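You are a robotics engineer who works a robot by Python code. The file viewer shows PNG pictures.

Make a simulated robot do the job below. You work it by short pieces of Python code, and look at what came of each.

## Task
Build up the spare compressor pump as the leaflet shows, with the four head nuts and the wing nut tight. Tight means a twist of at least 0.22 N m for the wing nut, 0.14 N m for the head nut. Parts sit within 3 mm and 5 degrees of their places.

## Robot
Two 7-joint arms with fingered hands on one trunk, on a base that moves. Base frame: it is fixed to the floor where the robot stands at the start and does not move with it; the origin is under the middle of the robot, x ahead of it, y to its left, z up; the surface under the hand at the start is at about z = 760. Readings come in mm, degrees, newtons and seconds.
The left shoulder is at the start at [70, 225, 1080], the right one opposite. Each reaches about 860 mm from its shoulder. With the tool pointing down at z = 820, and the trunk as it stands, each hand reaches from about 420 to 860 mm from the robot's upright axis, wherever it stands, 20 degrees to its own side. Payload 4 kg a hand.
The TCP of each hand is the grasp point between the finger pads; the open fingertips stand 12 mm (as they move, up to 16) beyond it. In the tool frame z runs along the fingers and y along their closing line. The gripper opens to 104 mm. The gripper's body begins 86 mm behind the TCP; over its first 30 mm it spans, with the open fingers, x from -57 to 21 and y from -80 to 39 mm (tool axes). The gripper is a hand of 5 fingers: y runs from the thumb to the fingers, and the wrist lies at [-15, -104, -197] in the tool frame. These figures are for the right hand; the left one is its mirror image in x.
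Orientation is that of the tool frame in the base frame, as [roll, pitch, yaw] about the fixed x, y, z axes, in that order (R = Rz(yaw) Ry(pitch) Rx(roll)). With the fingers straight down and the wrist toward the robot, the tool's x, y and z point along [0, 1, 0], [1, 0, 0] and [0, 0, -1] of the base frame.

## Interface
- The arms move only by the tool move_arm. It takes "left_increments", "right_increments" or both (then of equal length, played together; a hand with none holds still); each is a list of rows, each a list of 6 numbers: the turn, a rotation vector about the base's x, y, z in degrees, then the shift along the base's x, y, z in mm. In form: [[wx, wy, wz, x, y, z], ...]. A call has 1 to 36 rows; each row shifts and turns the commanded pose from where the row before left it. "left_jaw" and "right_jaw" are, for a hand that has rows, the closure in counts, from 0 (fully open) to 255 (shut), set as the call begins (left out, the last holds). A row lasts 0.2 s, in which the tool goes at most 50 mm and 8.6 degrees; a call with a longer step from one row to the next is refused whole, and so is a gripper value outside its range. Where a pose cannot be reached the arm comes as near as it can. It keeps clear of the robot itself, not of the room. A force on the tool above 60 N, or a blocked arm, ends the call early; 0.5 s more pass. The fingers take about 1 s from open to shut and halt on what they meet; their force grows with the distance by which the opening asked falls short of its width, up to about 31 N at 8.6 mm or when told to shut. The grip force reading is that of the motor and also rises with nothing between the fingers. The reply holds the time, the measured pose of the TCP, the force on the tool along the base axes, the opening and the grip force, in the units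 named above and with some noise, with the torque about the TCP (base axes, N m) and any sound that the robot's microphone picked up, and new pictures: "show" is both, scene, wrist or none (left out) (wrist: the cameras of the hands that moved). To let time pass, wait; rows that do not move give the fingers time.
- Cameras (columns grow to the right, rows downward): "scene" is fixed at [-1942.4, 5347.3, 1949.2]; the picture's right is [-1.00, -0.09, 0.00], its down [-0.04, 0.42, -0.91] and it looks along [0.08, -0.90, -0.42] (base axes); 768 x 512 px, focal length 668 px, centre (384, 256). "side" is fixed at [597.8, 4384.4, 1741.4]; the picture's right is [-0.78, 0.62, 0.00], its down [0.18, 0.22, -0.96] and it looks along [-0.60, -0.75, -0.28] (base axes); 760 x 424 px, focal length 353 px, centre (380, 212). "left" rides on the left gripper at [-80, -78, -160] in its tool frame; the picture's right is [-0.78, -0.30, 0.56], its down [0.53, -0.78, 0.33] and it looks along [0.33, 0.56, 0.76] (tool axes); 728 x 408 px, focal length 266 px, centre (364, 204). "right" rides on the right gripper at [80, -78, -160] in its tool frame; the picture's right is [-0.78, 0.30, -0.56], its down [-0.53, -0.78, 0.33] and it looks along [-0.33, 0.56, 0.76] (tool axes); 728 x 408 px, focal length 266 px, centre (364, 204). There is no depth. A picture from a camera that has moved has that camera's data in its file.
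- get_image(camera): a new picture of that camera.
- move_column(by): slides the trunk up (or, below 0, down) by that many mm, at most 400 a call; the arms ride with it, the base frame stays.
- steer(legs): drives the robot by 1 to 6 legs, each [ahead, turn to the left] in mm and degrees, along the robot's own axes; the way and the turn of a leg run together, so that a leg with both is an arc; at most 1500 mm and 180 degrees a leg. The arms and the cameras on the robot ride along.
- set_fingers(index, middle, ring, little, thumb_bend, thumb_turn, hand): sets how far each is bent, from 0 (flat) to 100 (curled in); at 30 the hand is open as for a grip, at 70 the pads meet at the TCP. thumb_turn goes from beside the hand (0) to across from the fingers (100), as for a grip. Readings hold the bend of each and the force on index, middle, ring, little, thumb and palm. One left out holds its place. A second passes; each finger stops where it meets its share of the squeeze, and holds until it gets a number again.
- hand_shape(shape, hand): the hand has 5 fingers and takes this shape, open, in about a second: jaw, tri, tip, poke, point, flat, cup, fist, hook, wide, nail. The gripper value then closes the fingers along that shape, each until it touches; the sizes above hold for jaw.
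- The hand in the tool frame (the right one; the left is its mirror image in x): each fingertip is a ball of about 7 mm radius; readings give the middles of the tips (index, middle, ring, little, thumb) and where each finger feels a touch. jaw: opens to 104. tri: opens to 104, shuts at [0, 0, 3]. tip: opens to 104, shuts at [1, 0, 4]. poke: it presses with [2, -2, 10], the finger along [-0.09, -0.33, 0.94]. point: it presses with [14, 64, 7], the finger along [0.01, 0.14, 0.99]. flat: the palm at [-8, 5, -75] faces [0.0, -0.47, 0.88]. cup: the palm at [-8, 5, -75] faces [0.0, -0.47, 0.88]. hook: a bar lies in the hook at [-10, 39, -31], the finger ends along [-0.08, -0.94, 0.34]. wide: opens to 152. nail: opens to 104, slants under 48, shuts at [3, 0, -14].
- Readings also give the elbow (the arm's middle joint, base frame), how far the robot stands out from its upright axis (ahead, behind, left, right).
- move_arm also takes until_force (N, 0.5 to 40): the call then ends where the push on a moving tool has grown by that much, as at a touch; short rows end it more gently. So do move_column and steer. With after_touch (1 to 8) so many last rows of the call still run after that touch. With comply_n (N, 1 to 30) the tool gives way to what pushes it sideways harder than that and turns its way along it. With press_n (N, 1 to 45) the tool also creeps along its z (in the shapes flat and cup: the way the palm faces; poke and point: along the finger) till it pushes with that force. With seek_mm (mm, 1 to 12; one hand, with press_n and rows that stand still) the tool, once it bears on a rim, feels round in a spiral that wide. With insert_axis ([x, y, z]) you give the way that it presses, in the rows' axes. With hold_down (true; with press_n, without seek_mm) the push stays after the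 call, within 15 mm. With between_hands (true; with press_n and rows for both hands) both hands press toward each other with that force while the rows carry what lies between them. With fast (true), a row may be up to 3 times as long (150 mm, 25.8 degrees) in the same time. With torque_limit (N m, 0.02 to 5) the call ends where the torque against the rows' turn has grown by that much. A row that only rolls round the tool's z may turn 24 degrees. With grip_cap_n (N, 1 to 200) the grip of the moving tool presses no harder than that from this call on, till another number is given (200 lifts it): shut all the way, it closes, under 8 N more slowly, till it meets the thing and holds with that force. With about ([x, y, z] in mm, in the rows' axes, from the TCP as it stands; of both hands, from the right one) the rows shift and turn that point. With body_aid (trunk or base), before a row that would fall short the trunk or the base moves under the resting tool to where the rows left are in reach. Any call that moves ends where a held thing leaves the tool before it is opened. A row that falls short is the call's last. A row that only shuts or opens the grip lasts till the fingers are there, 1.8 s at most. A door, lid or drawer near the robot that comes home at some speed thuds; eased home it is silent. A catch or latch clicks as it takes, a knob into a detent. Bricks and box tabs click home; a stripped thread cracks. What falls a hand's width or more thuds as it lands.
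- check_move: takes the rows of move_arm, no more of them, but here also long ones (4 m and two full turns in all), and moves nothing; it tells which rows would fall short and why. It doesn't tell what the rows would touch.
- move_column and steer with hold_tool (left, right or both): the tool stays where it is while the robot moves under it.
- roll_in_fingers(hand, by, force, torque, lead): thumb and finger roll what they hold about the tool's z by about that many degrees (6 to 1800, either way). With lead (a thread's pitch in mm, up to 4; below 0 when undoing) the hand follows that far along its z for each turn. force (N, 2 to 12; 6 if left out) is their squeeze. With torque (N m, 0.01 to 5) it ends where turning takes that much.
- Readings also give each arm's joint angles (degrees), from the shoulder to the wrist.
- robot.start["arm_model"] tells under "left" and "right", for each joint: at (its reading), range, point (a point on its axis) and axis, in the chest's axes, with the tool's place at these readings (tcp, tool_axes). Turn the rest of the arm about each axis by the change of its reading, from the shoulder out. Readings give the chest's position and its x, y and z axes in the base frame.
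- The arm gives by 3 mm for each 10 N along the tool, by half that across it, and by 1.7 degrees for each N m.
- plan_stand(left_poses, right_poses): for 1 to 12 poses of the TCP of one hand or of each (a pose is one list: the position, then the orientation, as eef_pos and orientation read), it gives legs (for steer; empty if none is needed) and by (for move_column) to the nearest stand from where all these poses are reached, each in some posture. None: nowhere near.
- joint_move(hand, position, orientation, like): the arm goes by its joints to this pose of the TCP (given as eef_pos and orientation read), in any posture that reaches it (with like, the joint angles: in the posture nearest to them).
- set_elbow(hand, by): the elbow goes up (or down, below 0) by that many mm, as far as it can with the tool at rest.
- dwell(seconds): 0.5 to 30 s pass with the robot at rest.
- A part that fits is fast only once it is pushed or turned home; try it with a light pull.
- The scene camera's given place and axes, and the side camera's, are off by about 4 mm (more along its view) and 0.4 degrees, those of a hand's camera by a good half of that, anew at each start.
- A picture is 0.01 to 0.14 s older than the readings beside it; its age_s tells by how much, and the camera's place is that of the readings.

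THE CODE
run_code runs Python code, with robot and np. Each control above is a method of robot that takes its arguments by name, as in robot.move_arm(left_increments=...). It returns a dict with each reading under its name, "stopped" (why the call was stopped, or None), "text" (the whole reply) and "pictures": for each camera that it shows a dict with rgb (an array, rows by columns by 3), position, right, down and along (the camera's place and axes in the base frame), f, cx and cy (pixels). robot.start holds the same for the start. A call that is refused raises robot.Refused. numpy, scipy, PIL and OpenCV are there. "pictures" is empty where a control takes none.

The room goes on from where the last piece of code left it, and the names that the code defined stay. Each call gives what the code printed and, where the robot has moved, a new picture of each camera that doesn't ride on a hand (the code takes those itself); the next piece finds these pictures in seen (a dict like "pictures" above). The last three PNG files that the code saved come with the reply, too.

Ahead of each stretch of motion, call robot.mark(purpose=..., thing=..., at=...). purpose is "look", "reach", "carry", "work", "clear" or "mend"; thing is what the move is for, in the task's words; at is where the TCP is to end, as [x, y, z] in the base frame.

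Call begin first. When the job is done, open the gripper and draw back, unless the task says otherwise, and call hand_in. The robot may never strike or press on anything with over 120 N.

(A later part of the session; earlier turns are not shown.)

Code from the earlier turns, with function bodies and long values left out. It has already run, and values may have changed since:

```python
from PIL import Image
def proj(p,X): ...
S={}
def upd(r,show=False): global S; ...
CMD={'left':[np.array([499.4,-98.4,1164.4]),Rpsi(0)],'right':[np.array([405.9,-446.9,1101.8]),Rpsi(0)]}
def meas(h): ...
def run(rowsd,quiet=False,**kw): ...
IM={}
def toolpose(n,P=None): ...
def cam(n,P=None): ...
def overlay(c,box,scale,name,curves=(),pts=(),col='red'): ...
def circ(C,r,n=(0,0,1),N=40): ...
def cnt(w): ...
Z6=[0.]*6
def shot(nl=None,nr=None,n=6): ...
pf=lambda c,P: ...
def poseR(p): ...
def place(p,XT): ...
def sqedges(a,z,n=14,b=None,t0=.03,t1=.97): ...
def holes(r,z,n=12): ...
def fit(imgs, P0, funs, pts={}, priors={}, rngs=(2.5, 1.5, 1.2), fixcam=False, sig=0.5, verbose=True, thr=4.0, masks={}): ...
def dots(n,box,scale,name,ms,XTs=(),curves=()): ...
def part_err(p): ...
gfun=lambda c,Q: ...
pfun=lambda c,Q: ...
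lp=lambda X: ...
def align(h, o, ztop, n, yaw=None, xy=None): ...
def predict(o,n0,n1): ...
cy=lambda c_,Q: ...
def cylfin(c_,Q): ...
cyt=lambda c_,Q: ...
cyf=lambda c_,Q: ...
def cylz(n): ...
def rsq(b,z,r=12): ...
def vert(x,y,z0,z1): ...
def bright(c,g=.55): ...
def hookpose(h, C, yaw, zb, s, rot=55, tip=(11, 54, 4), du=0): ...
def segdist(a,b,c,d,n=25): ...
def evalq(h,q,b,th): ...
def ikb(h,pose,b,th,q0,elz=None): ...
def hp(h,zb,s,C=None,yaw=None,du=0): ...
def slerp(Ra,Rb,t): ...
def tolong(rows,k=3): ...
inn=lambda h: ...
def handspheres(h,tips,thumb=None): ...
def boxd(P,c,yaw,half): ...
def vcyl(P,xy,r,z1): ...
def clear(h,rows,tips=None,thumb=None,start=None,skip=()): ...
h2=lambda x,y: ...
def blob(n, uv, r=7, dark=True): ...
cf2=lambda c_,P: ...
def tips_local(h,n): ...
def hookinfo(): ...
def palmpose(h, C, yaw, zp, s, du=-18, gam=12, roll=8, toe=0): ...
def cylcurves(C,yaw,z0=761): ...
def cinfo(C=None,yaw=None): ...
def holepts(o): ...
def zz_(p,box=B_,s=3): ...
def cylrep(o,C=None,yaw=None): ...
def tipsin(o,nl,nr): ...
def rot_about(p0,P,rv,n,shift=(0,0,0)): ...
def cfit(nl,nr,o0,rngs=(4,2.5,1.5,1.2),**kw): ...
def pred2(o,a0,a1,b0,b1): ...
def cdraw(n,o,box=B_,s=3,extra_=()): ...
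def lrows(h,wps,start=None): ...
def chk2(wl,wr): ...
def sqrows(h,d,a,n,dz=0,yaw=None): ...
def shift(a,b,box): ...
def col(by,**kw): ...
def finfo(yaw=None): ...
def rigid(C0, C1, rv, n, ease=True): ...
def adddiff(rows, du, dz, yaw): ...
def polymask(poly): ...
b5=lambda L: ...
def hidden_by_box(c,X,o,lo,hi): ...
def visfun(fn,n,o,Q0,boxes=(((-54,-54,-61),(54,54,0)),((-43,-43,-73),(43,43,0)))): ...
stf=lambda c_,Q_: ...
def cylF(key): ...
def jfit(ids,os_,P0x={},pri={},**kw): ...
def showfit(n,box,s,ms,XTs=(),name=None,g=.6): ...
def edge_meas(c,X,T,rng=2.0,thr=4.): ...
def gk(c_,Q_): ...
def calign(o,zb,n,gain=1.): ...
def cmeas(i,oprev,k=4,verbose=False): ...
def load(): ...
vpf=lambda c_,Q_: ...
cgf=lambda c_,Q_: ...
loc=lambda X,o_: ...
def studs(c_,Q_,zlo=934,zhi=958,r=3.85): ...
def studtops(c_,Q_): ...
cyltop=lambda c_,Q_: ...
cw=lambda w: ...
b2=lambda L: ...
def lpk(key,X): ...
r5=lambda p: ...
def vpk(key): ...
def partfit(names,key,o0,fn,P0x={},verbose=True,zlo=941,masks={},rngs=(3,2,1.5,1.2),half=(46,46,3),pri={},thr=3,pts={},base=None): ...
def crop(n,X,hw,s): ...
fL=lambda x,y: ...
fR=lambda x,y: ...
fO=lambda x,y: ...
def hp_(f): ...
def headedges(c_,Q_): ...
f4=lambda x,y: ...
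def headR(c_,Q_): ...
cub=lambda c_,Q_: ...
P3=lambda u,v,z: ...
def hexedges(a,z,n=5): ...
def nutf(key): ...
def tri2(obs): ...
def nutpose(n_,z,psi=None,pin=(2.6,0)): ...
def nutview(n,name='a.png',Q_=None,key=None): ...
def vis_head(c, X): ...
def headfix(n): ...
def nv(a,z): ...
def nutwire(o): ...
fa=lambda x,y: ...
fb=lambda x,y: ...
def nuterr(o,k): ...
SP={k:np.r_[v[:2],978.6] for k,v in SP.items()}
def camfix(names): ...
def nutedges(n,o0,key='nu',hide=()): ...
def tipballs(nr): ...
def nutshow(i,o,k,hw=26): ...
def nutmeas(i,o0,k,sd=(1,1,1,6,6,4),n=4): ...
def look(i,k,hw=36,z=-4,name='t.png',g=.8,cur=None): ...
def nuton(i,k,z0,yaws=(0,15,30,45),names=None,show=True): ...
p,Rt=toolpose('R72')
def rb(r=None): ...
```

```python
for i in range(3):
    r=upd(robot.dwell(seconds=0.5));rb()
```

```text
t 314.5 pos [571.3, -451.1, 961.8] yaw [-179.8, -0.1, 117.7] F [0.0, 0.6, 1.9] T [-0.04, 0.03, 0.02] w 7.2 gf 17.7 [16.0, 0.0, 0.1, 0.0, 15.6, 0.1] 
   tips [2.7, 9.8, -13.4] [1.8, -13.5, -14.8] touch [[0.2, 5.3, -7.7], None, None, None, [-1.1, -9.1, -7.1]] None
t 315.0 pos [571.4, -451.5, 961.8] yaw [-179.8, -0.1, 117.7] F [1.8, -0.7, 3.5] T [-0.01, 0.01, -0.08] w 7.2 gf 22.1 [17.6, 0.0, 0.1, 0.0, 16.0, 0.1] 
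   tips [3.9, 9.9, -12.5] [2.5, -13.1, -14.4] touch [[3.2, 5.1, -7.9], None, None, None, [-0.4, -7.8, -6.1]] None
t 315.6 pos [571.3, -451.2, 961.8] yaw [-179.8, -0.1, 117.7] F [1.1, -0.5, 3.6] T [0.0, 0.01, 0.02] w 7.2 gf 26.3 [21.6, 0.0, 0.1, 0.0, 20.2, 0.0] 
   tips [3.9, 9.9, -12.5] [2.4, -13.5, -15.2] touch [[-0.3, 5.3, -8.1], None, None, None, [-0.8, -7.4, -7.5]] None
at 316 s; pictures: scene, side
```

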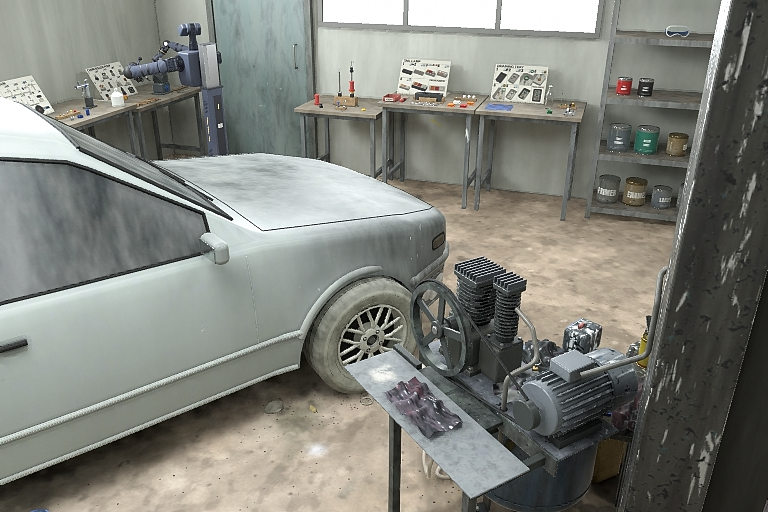

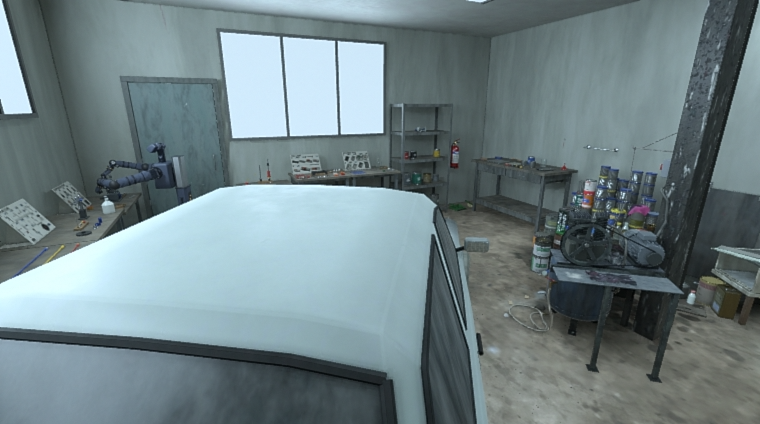

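```python
def wturn(deg,n,tl=0.22,pin=(2.4,-2.1),**kw):
    p,R_=CMD['right'];P=p+R_@[pin[0],pin[1],0]
    r=run({'right':rot_about(p,P,[0,0,-deg],n)},quiet=True,torque_limit=tl,**kw);rb();return r
r=wturn(12,6)
if not r['stopped']: r=wturn(8,4)
```

```text
>> right_touch: [[1.9, 2.5, -7.9], -, -, -, [1.8, -5.9, -11.2]] | right joints allow a turn about the tool's z of: [130.0, -40.0]
t 317.1 pos [571.5, -451.5, 962.1] yaw [179.7, 0.0, 105.8] F [0.3, -0.7, 4.5] T [0.03, -0.04, 0.02] w 0.6 gf 31.3 [24.3, 0.0, 0.0, 0.0, 25.8, 0.0] 
   tips [4.0, 5.5, -13.7] [0.4, -9.5, -14.9] touch [[1.9, 2.5, -7.9], None, None, None, [1.8, -5.9, -11.2]] None
  >> right_touch: [[1.0, 1.9, -9.0], -, -, -, [0.7, -6.2, -10.8]] | right joints allow a turn about the tool's z of: [120.0, -50.0]
t 318.3 pos [571.3, -451.8, 962.1] yaw [180.0, 0.0, 98.0] F [0.7, 1.0, 5.3] T [0.0, -0.07, 0.04] w 0.5 gf 30.8 [24.1, 0.0, 0.1, 0.1, 26.3, 0.1] 
   tips [4.0, 5.5, -13.7] [1.0, -9.8, -15.8] touch [[1.0, 1.9, -9.0], None, None, None, [0.7, -6.2, -10.8]] None
at 318 s; pictures: scene, side
```

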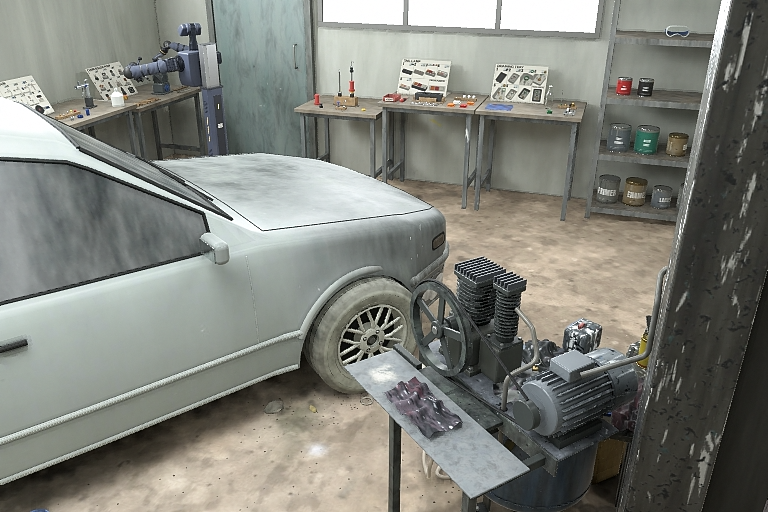

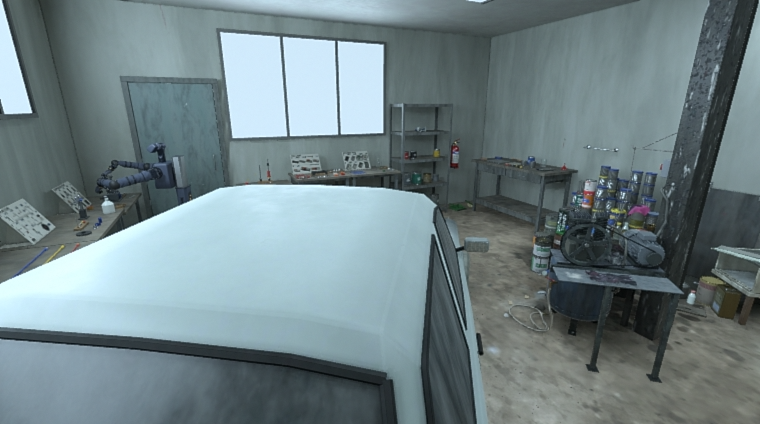

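```python
shot('L73','R73',4);camfix(['L73','R73']);look(73,'FR')
p,Rt=toolpose('R73');print(np.round(p,1),np.round((np.r_[SP['FR'][:2],969.15]-p)@Rt,1))
```

```text
[ 572.  -452.2  962.5] [ 2.4 -2.5 -6.7]
at 318 s; pictures: t.png
```

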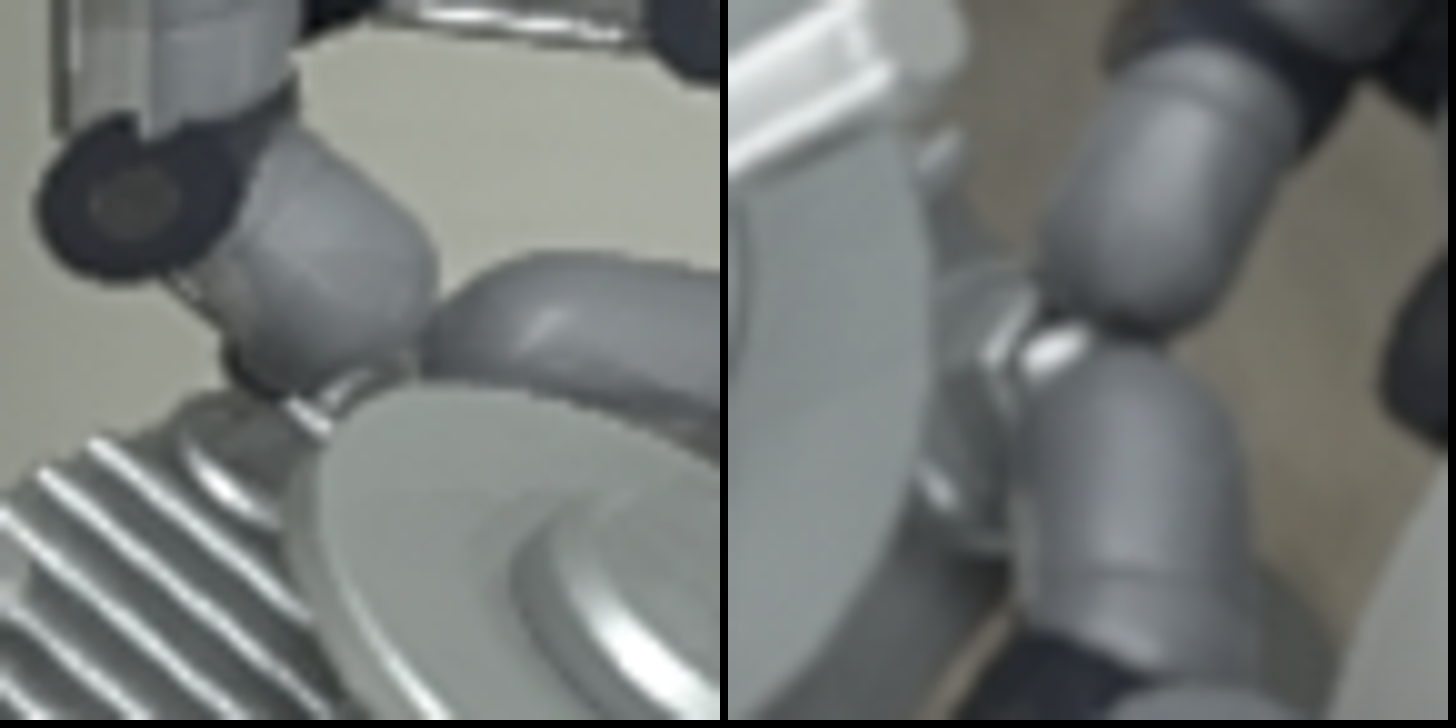

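```python
robot.mark(purpose='mend',thing='head nut 1',at=[571.5,-450.5,959])
p,R_=CMD['right'];P=p+R_@[2.4,-2.3,0]
rows=[Z6]+rot_about(p,P,[0,0,20],4,shift=(0,0,-1.0))
run({'right':rows},right_jaw=cnt(17),quiet=True);rb()
shot('L74','R74',4);camfix(['L74','R74']);res=nuton(74,'FR',972.4,yaws=(5,15,25));look(74,'FR',hw=26,cur=nutwire(res[1]))
p,Rt=toolpose('R74');print(np.round(p,1),np.round((np.r_[SP['FR'][:2],969.15]-p)@Rt,1))
```

```text
>> right joints allow a turn about the tool's z of: [140.0, -30.0]
t 320.9 pos [572.2, -450.7, 960.1] yaw [-179.9, -0.1, 117.8] F [-0.5, -0.2, 0.4] T [0.05, 0.02, 0.02] w 19.1 gf 0.0 [0.1, 0.0, 0.0, 0.0, 0.1, 0.0] 
   tips [2.6, 16.4, -13.9] [3.3, -17.3, -16.7] touch None None
[ 569.1 -450.7  971.7   -0.3   -0.1   22.5]
[ 569.1 -450.8  971.6   -0.4   -0.1   28.4]
[ 569.  -451.6  971.4   -0.3   -0.1   32.9]
[ 571.9 -451.4  960.1] [ 2.3 -1.9 -9.1]
at 321 s; pictures: scene, side, t.png
```

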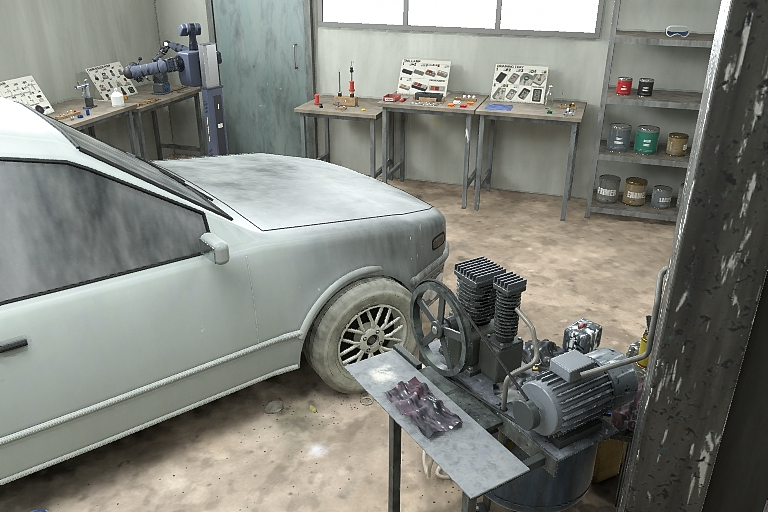

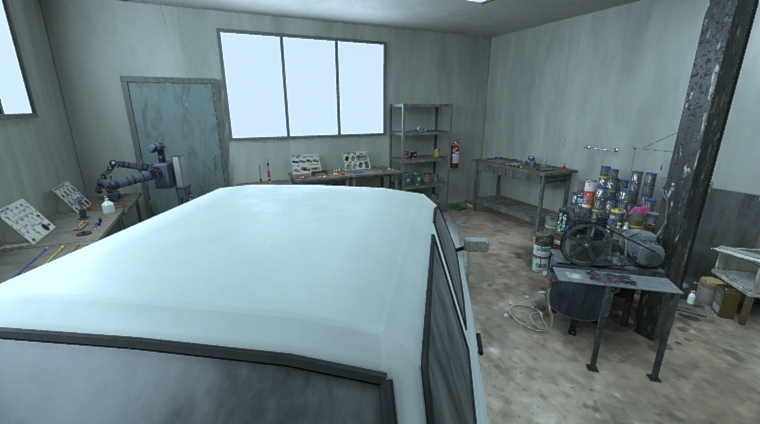

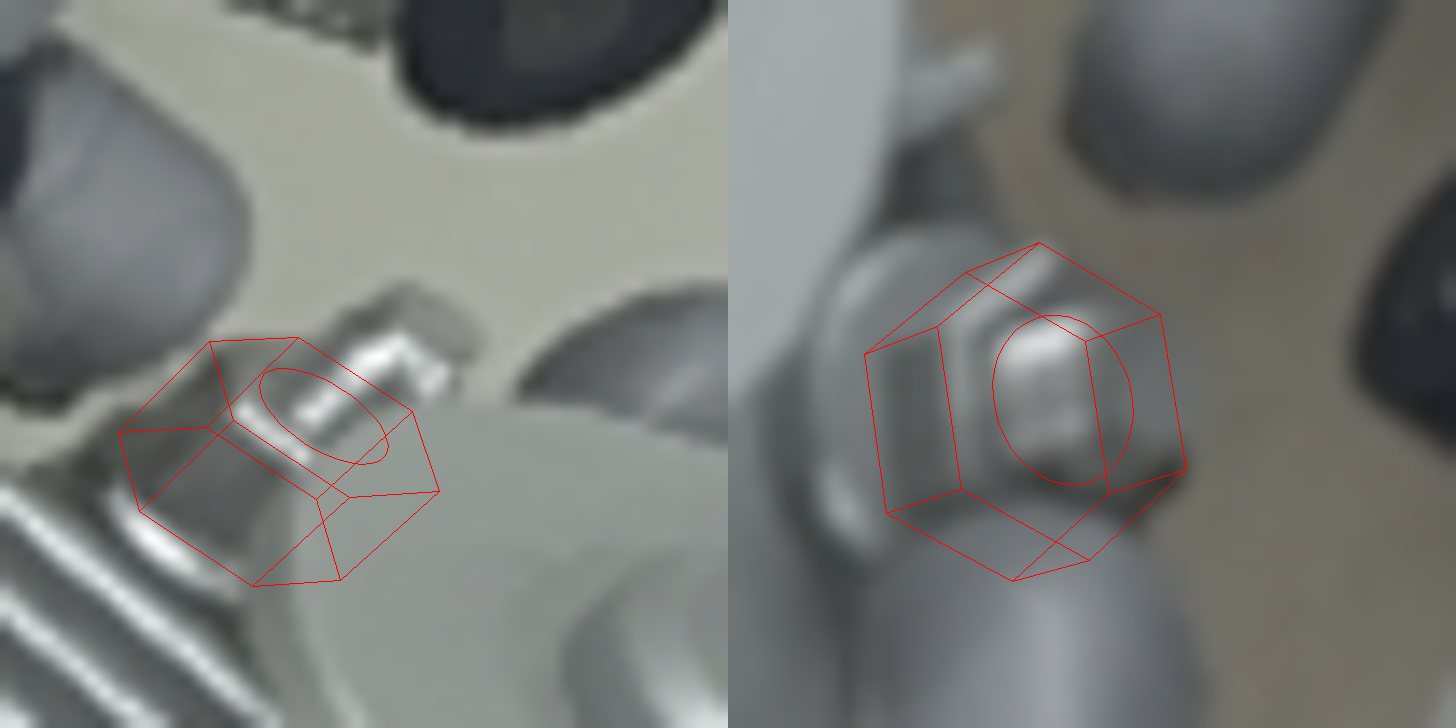

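```python
robot.mark(purpose='work',thing='head nut 1',at=[571.5,-450.5,958.5])
run({'right':[Z6]*2},right_jaw=255,grip_cap_n=4,quiet=True);rb()
run({'right':[Z6]*5},press_n=7,quiet=True);rb()
run({'right':[Z6]*16},press_n=8,grip_cap_n=200,quiet=True);rb()
shot('L75','R75',4);camfix(['L75','R75']);look(75,'FR',hw=26)
p,Rt=toolpose('R75');print(np.round(p,1),np.round((np.r_[SP['FR'][:2],969.15]-p)@Rt,1))
```

```text
>> left_mean force: [-0.03, -0.07, -0.09] | right_mean force: [0.25, -0.32, 0.51] | right_touch: [[0.9, 4.7, -9.3], -, -, -, [-1.4, -8.0, -8.9]] | right joints allow a turn about the tool's z of: [140.0, -30.0]
t 322.5 pos [571.2, -451.0, 961.6] yaw [-179.9, -0.1, 117.8] F [0.3, -0.5, 2.0] T [0.03, 0.01, -0.01] w 8.2 gf 3.5 [4.4, 0.1, 0.1, 0.1, 4.6, 0.1] 
   tips [3.0, 10.3, -13.0] [1.9, -14.1, -15.8] touch [[0.9, 4.7, -9.3], None, None, None, [-1.4, -8.0, -8.9]] None
  >> left_mean force: [0.08, -0.01, 0.05] | right_mean force: [0.17, -1.12, 4.81] | right_touch: [[1.4, 4.8, -9.3], -, -, -, [-1.1, -8.2, -9.6]] | right joints allow a turn about the tool's z of: [140.0, -30.0]
t 323.7 pos [571.5, -449.9, 960.8] yaw [-180.0, 0.1, 117.6] F [0.5, -1.3, 6.2] T [0.02, 0.04, -0.06] w 9.0 gf 4.1 [6.6, 0.1, 0.0, 0.0, 7.2, 0.0] 
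   tips [3.7, 9.4, -13.9] [1.9, -14.1, -15.8] touch [[1.4, 4.8, -9.3], None, None, None, [-1.1, -8.2, -9.6]] None
  >> left_mean force: [-0.04, -0.14, -0.01] | right_mean force: [0.22, -2.23, 8.12] | right_touch: [[0.0, 4.8, -8.4], -, -, -, [-1.5, -7.5, -7.7]] | right joints allow a turn about the tool's z of: [140.0, -30.0]
t 327.1 pos [571.3, -451.2, 961.7] yaw [-180.0, 0.1, 117.6] F [-0.5, -2.7, 8.7] T [0.01, 0.03, -0.06] w 6.3 gf 30.8 [29.9, 0.1, 0.0, 0.0, 31.1, 0.0] 
   tips [4.1, 9.8, -12.8] [1.7, -13.1, -15.3] touch [[0.0, 4.8, -8.4], None, None, None, [-1.5, -7.5, -7.7]] None
[ 571.6 -451.4  960.5] [ 2.2 -1.5 -8.7]
at 327 s; pictures: scene, side, t.png
```

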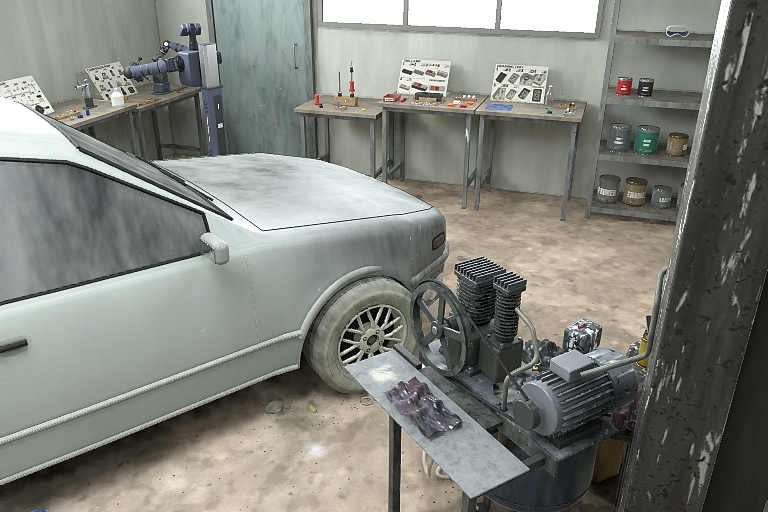

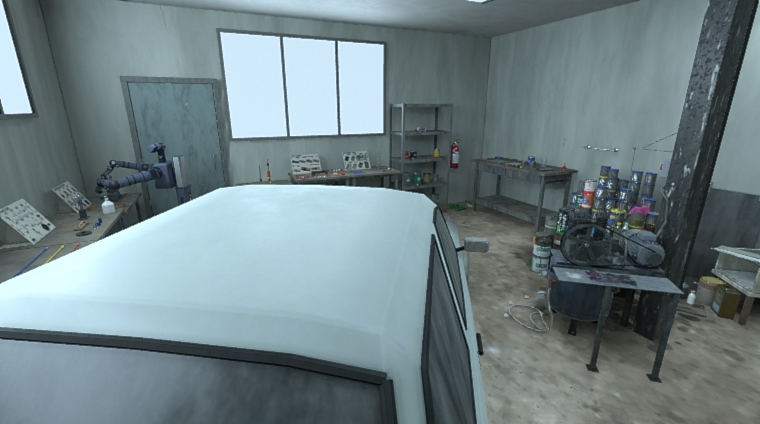

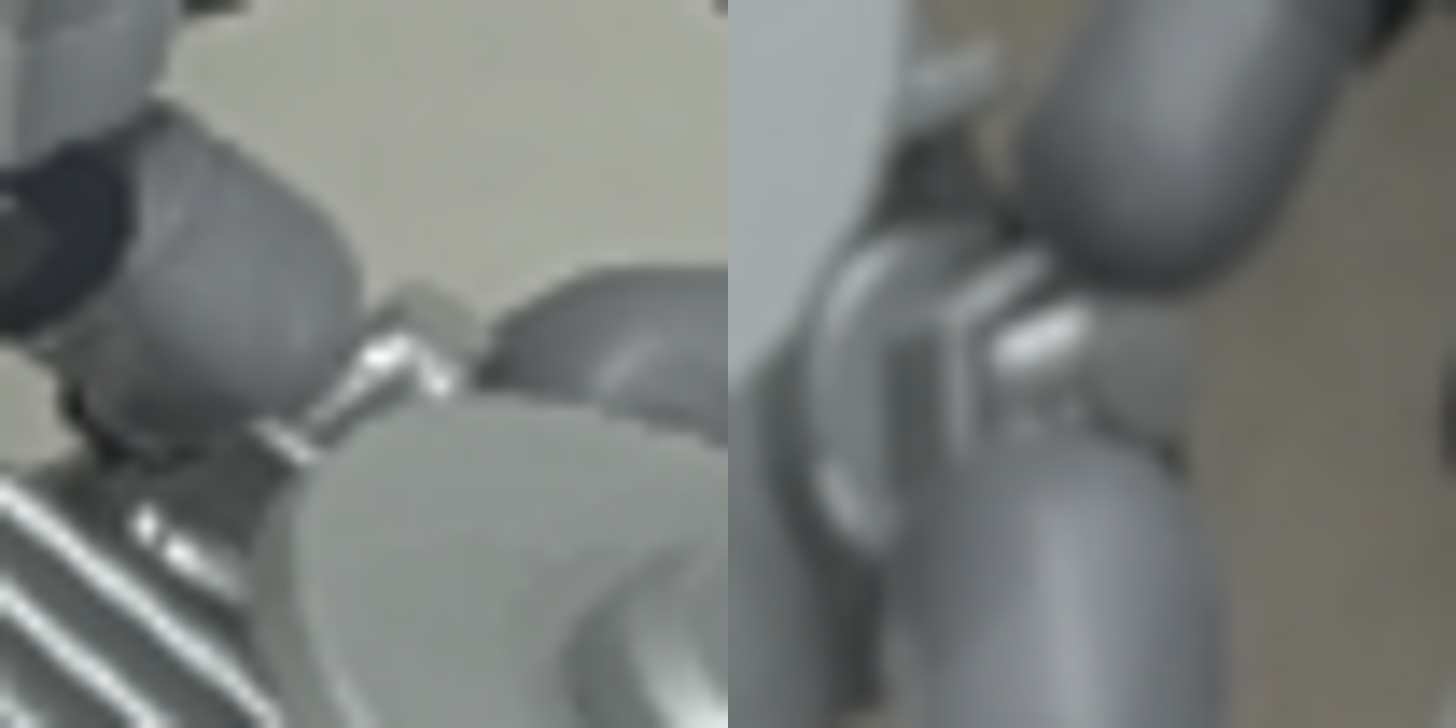

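```python
for k in range(3):
    r=wturn(8,4,tl=0.22,pin=(2.2,-1.6),press_n=12)
    if r['stopped'] or r['right_grip_width']<3 or r['right_torque'][2]>0.19: break
```

```text
>> right_touch: [[1.6, 2.3, -8.4], -, -, -, [2.7, -5.5, -9.4]] | right joints allow a turn about the tool's z of: [130.0, -40.0]
t 328.3 pos [573.2, -449.9, 961.0] yaw [179.9, 0.2, 109.7] F [-0.5, -2.6, 12.4] T [0.03, 0.04, 0.04] w 3.0 gf 31.0 [28.8, 0.0, 0.0, 0.0, 28.5, 0.0] 
   tips [4.6, 6.3, -13.9] [2.3, -10.5, -15.3] touch [[1.6, 2.3, -8.4], None, None, None, [2.7, -5.5, -9.4]] None
  >> right_touch: [[2.5, 1.9, -8.0], -, -, -, [1.4, -5.0, -9.0]] | right joints allow a turn about the tool's z of: [120.0, -40.0]
t 329.5 pos [570.8, -451.3, 961.1] yaw [179.7, 0.1, 101.6] F [0.1, -3.0, 13.0] T [0.05, 0.01, 0.04] w 2.3 gf 30.9 [27.5, 0.0, 0.0, 0.0, 27.3, 0.1] 
   tips [4.6, 6.3, -13.9] [2.3, -10.5, -15.3] touch [[2.5, 1.9, -8.0], None, None, None, [1.4, -5.0, -9.0]] None
at 329 s; pictures: scene, side
```

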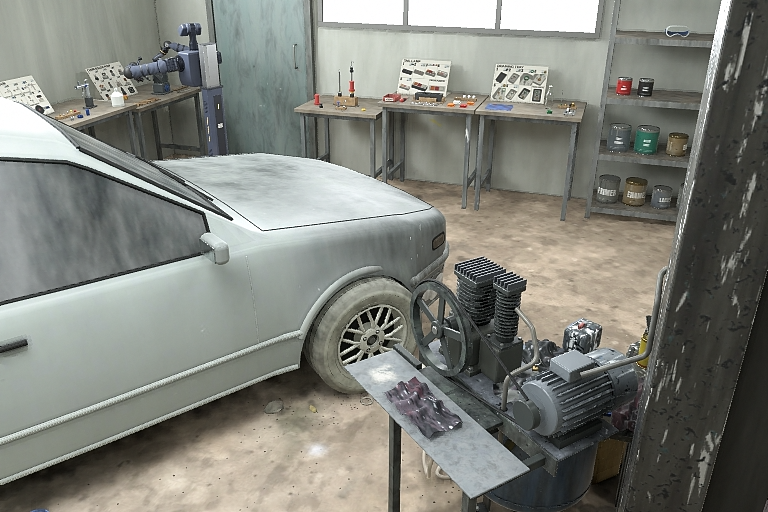

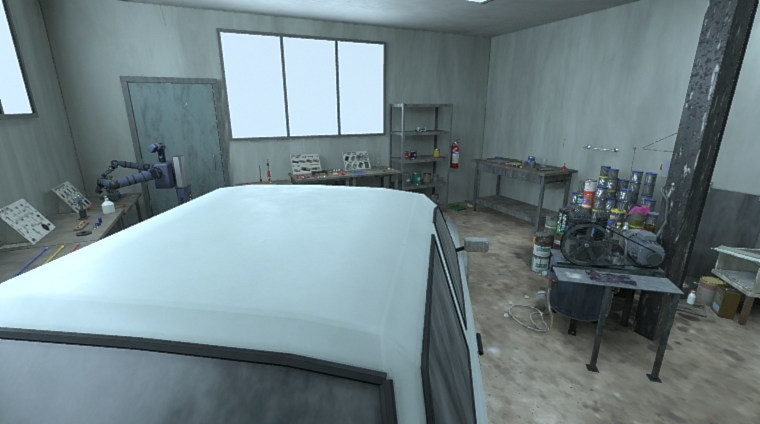

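```python
shot('L76','R76',6);camfix(['L76','R76'])
p,Rt=toolpose('R76');print(np.round(p,1),np.round((np.r_[SP['FR'][:2],969.15]-p)@Rt,1))
def ballcur(n,r=7):
    p,Rt=toolpose(n);T=np.array(IM[n]['raw']['right_fingertips'] if isinstance(IM[n]['raw'],dict) and 'right_fingertips' in IM[n]['raw'] else S['right_fingertips'])
    return [p+Rt@T[0],p+Rt@T[4]]
W_=Image.new('RGB',(1456,1456))
for a,i in enumerate((75,76)):
  for j,n in enumerate(('L%d'%i,'R%d'%i)):
    c=cam(n);u,v=proj(c,SP['FR']+[0,0,-4]).astype(int);hw=26
    B=[b for b,r_ in tipballs('R%d'%i)][:2] if False else ballcur('R%d'%i)
    cur=nutwire(np.r_[SP['FR'][:2],972.4,0,0,27])+[(circ(b,7,(c['position']-b)/np.linalg.norm(c['position']-b)),'lime') for b in B]
    overlay(bright(c,.8),(u-hw,v-hw,u+hw,v+hw),14,'t.png',cur);W_.paste(Image.open('t.png'),(728*j,728*a))
W_.save('t.png')
r=robot.get_image(camera='right');print(r.keys())
print(type(IM['R75']['raw']))
```

```text
[ 572.5 -451.8  960.6] [ 2.4 -2.8 -8.6]
dict_keys(['stopped', 'text', 'taken', 'pictures'])
<class 'list'>
at 329 s; pictures: t.png
```

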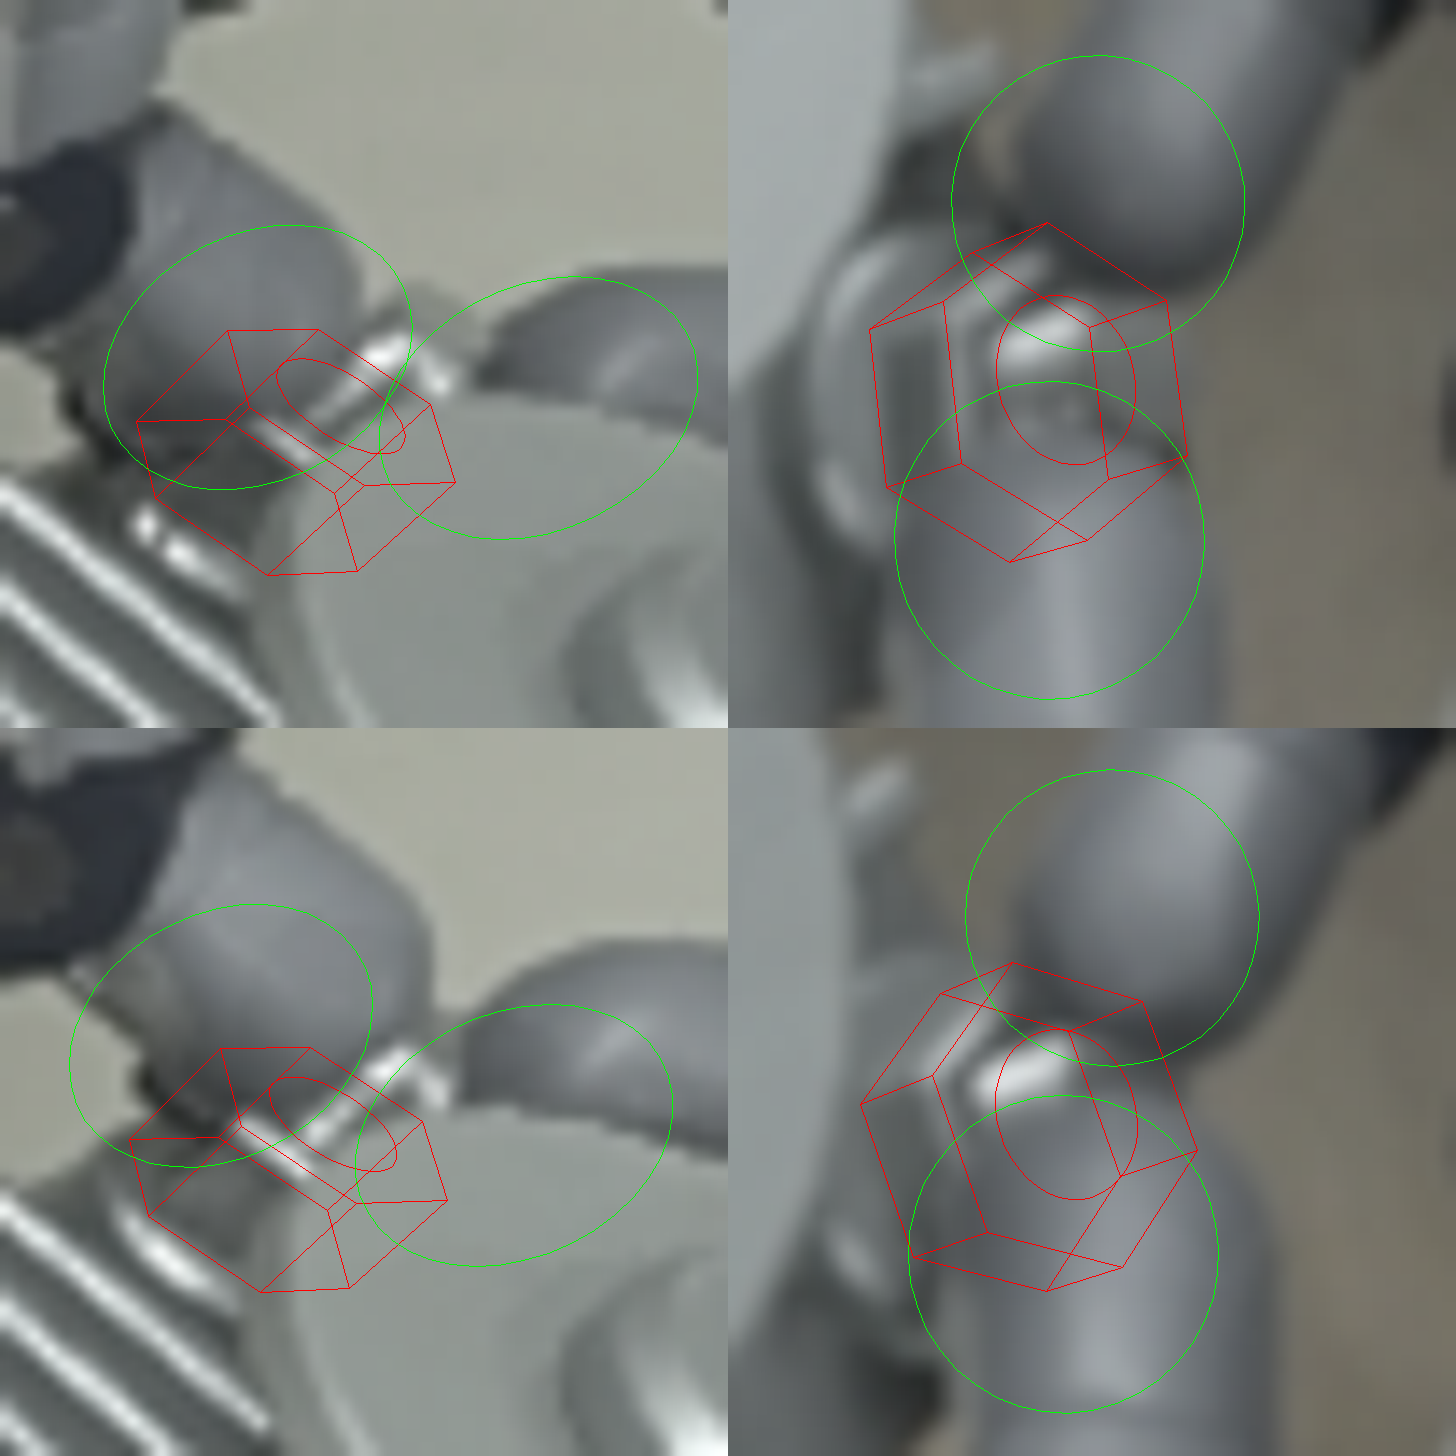

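```python
robot.mark(purpose='mend',thing='head nut 1',at=[571.5,-450.5,957.5])
p,R_=CMD['right'];P=p+R_@[2.4,-2.3,0]
rows=[Z6]+rot_about(p,P,[0,0,16],3)
run({'right':rows},right_jaw=cnt(16),quiet=True);rb();CMD['right']=meas('right')
shot('L77','R77',6);camfix(['L77','R77'])
p,Rt=toolpose('R77');print(np.round(p,1),np.round((np.r_[SP['FR'][:2],969.15]-p)@Rt,1))
def showtips(i,k,yaw,ztop=972.4,hw=30):
    W_=Image.new('RGB',(1456,728))
    for j,n in enumerate(('L%d'%i,'R%d'%i)):
        c=cam(n);u,v=proj(c,SP[k]+[0,0,-4]).astype(int);B=ballcur('R%d'%i)
        cur=nutwire(np.r_[SP[k][:2],ztop,0,0,yaw])+[(circ(b,7,(c['position']-b)/np.linalg.norm(c['position']-b)),'lime') for b in B]+[(circ(np.r_[SP[k][:2],965.9],9,np.array([0,0,1.])),'cyan')]
        overlay(bright(c,.8),(u-hw,v-hw,u+hw,v+hw),728//(2*hw),'t.png',cur);W_.paste(Image.open('t.png'),(728*j,0))
    W_.save('t.png')
showtips(77,'FR',27)
```

```text
>> right joints allow a turn about the tool's z of: [140.0, -30.0]
t 332.1 pos [570.9, -452.7, 954.4] yaw [-179.9, 0.2, 117.6] F [0.2, -5.0, 2.6] T [0.05, -0.05, -0.08] w 17.3 gf 0.0 [0.1, 0.0, 0.0, 0.0, 0.1, 0.0] 
   tips [2.8, 15.9, -14.2] [2.2, -17.7, -15.1] touch None None
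[ 571.9 -453.2  953.4] [  3.8  -1.  -15.7]
at 333 s; pictures: scene, side, t.png
```

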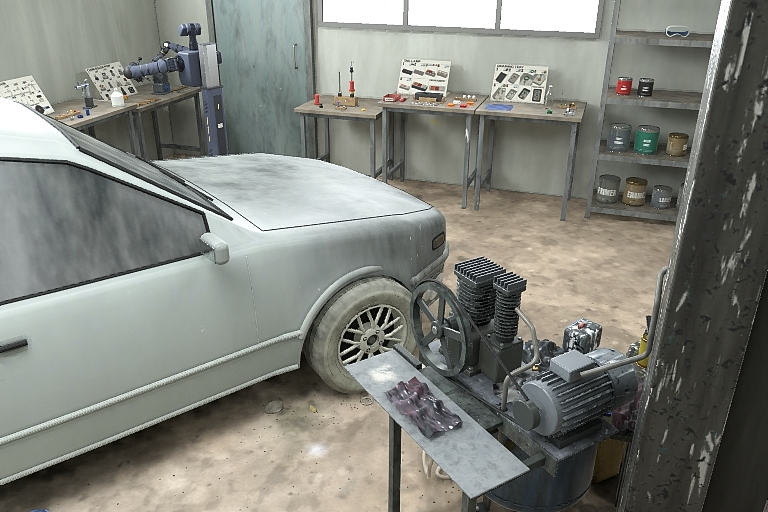

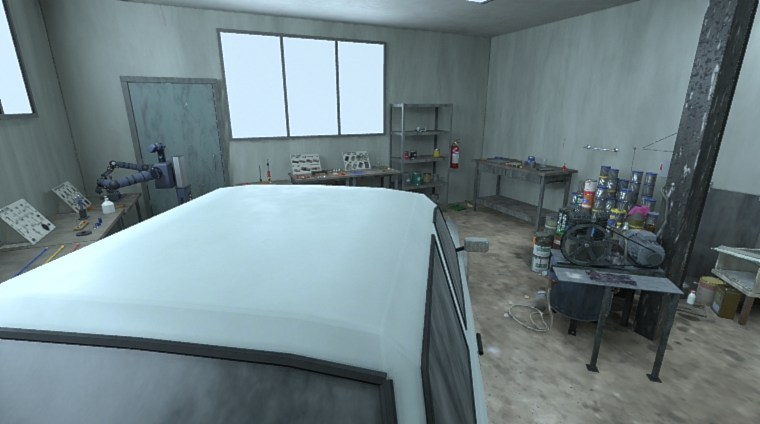

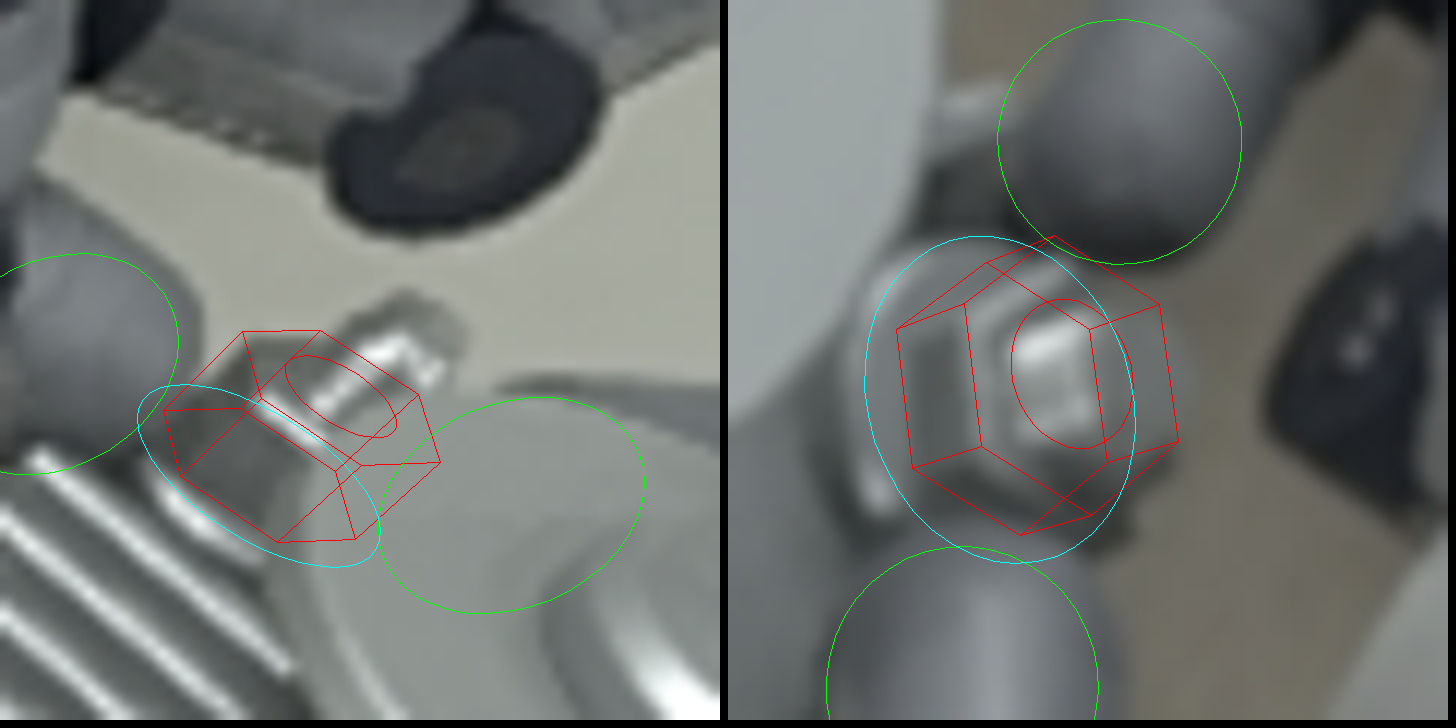

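```python
robot.mark(purpose='work',thing='head nut 1',at=[571.5,-451,957.3])
run({'right':[[0,0,0,-0.2,0.6,4.3]]},quiet=True);rb()
run({'right':[Z6]*2},right_jaw=255,grip_cap_n=6,quiet=True);rb()
shot('L78','R78',6);camfix(['L78','R78'])
p,Rt=toolpose('R78');print(np.round(p,1),np.round((np.r_[SP['FR'][:2],969.15]-p)@Rt,1))
showtips(78,'FR',27)
```

```text
>> right joints allow a turn about the tool's z of: [140.0, -30.0]
t 333.5 pos [571.9, -450.7, 958.1] yaw [-179.9, 0.2, 117.6] F [0.8, -3.3, 1.2] T [-0.01, 0.04, -0.09] w 17.1 gf 0.1 [0.0, 0.0, 0.0, 0.1, 0.1, 0.0] 
   tips [2.5, 15.0, -13.7] [2.2, -17.7, -15.1] touch None None
  >> left_mean force: [-0.22, 0.15, 0.15] | right_mean force: [0.28, -0.8, 2.3] | right joints allow a turn about the tool's z of: [140.0, -30.0]
t 335.2 pos [572.1, -449.4, 960.7] yaw [180.0, 0.5, 117.5] F [-3.2, -1.7, 10.4] T [-0.05, 0.09, -0.02] w 7.0 gf 6.4 [0.0, 0.0, 0.0, 0.0, 0.1, 0.1] 
   tips [3.8, 8.4, -13.7] [2.1, -13.4, -14.5] touch None None
[ 571.7 -449.6  961.2] [ 0.6 -2.5 -8. ]
at 335 s; pictures: scene, side, t.png
```

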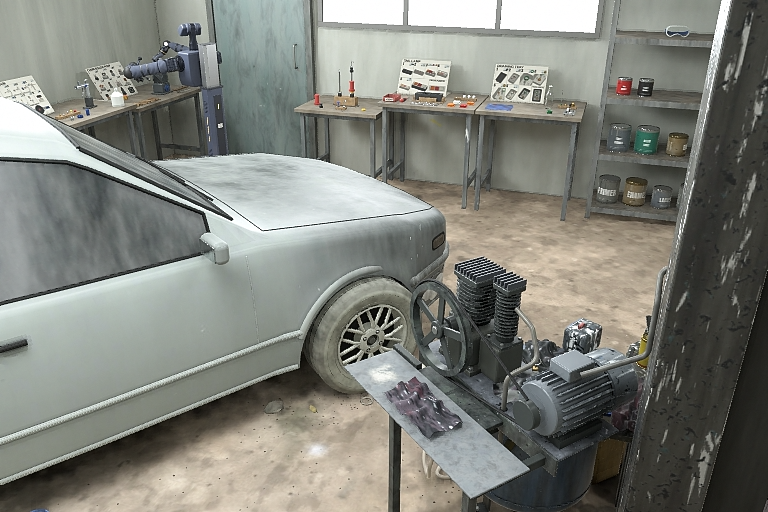

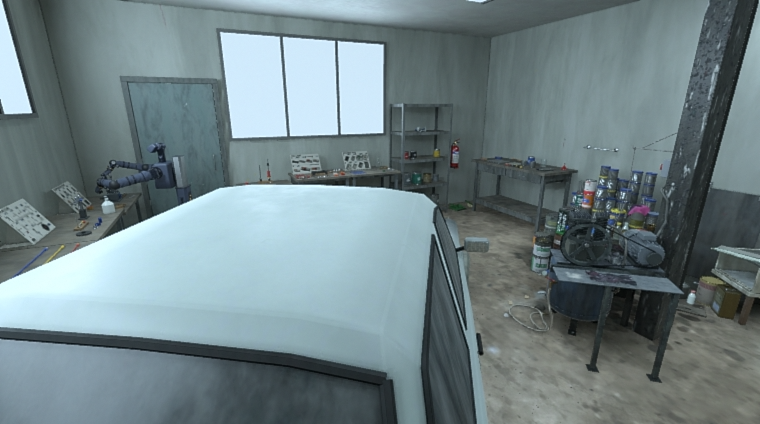

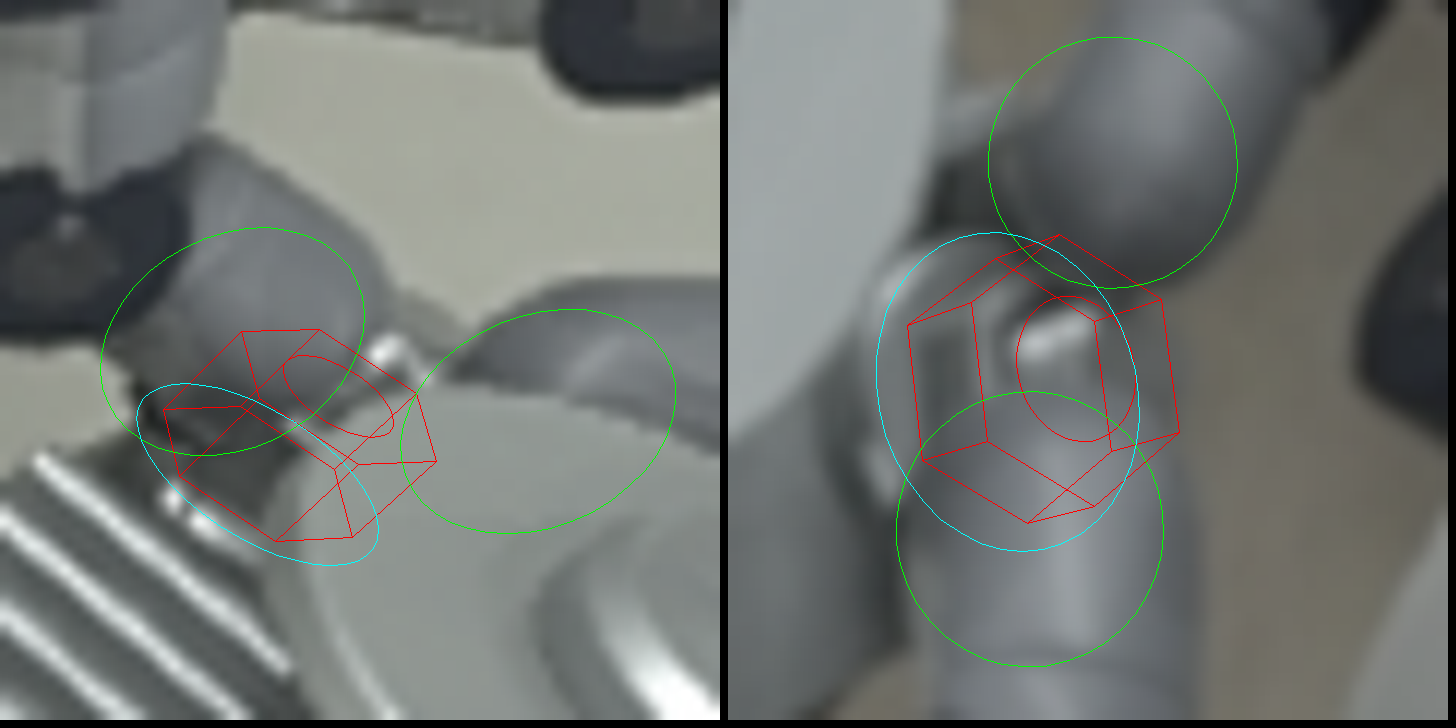

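```python
r=upd(robot.dwell(seconds=0.5));rb();print(r['right_mean force'],r['right_bend'],r['right_fingertips'])
Image.fromarray(cam('L78')['rgb']).resize((1456,816),Image.BICUBIC).save('a.png')
Image.fromarray(cam('R78')['rgb']).resize((1456,816),Image.BICUBIC).save('b.png')
# which stored pictures see the spanner largest
for n in IM:
    c=cam(n)
    try:
        a=proj(c,np.array([404.6,-422.7,764]));b=proj(c,np.array([350,-570,764.]))
    except Exception as e: continue
    za=(np.array([404.6,-422.7,764])-c['position'])@c['along'];zb=(np.array([350,-570,764])-c['position'])@c['along']
    if za>0 and zb>0 and all(0<p[0]<728 and 0<p[1]<408 for p in(a,b)): print(n,a.round(),b.round(),round(za),round(zb),end=' | ')
```

```text
t 335.9 pos [571.9, -449.1, 960.8] yaw [-179.9, 0.3, 117.5] F [1.2, 0.3, 2.7] T [-0.05, -0.04, -0.02] w 6.5 gf 5.7 [4.2, 0.0, 0.0, 0.0, 2.7, 0.0] 
   tips [3.8, 8.4, -13.7] [2.1, -13.4, -14.5] touch [[2.6, 4.9, -8.6], None, None, None, [-1.4, -9.0, -7.8]] None
[-0.04, -0.1, 6.52] [75.0, 100.0, 100.0, 100.0, 50.0, 100.0] [[3.8, 8.4, -13.7], [-7.9, -2.2, -58.4], [-25.6, -5.9, -65.4], [-36.6, -6.1, -70.1], [2.1, -13.4, -14.5]]
R0 [235. 288.] [298. 356.] 434 453 | R2 [214. 160.] [299. 217.] 411 461 | L29 [405. 283.] [437. 306.] 566 661 | L30 [409. 302.] [442. 324.] 534 628 | L31 [405. 295.] [438. 317.] 547 641 | L32 [403. 294.] [436. 315.] 548 643 | L33 [404. 295.] [436. 316.] 547 643 | L34 [382. 217.] [410. 243.] 715 810 | L35 [348. 194.] [382. 227.] 639 735 | L36 [297. 152.] [340. 199.] 543 641 | R36 [462. 119.] [557.  54.] 487 402 | L37 [296. 157.] [338. 205.] 530 629 | R37 [465. 124.] [564.  61.] 478 394 | L38 [298. 157.] [341. 204.] 533 631 | R38 [467. 123.] [567.  58.] 473 388 | L39 [298. 159.] [341. 206.] 527 625 | R39 [468. 125.] [570.  58.]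 467 381 | L40 [295. 185.] [344. 233.] 464 562 | R40 [476. 150.] [599.  78.] 405 319 | L41 [296. 196.] [347. 244.] 443 541 | R41 [479. 162.] [612.  88.] 384 298 | L59 [532. 375.] [685. 338.] 327 283 | L60 [533. 379.] [695. 342.] 313 269 | L61 [536. 380.] [717. 337.] 284 239 | L63 [542. 314.] [603. 264.] 344 407 | L66 [542. 314.] [604. 265.] 344 406 | L67 [542. 314.] [604. 265.] 344 406 | L68 [542. 314.] [603. 265.] 344 407 | L69 [542. 314.] [603. 264.] 344 406 | L70 [542. 314.] [603. 264.] 344 406 | L71 [542. 314.] [604. 264.] 344 406 | L72 [542. 314.] [603. 264.] 344 406 | L73 [542. 314.] [603. 264.] 344 407 | L74 [542. 315.] [604. 265.] 343 406 | L75 [541. 314.] [602. 264.] 345 407 | L76 [540. 314.] [601. 264.] 345 408 | L77 [542. 315.] [603. 265.] 343 405 | L78 [542. 313.] [603. 263.] 346 407 |
at 336 s; pictures: scene, side, a.png, b.png
```

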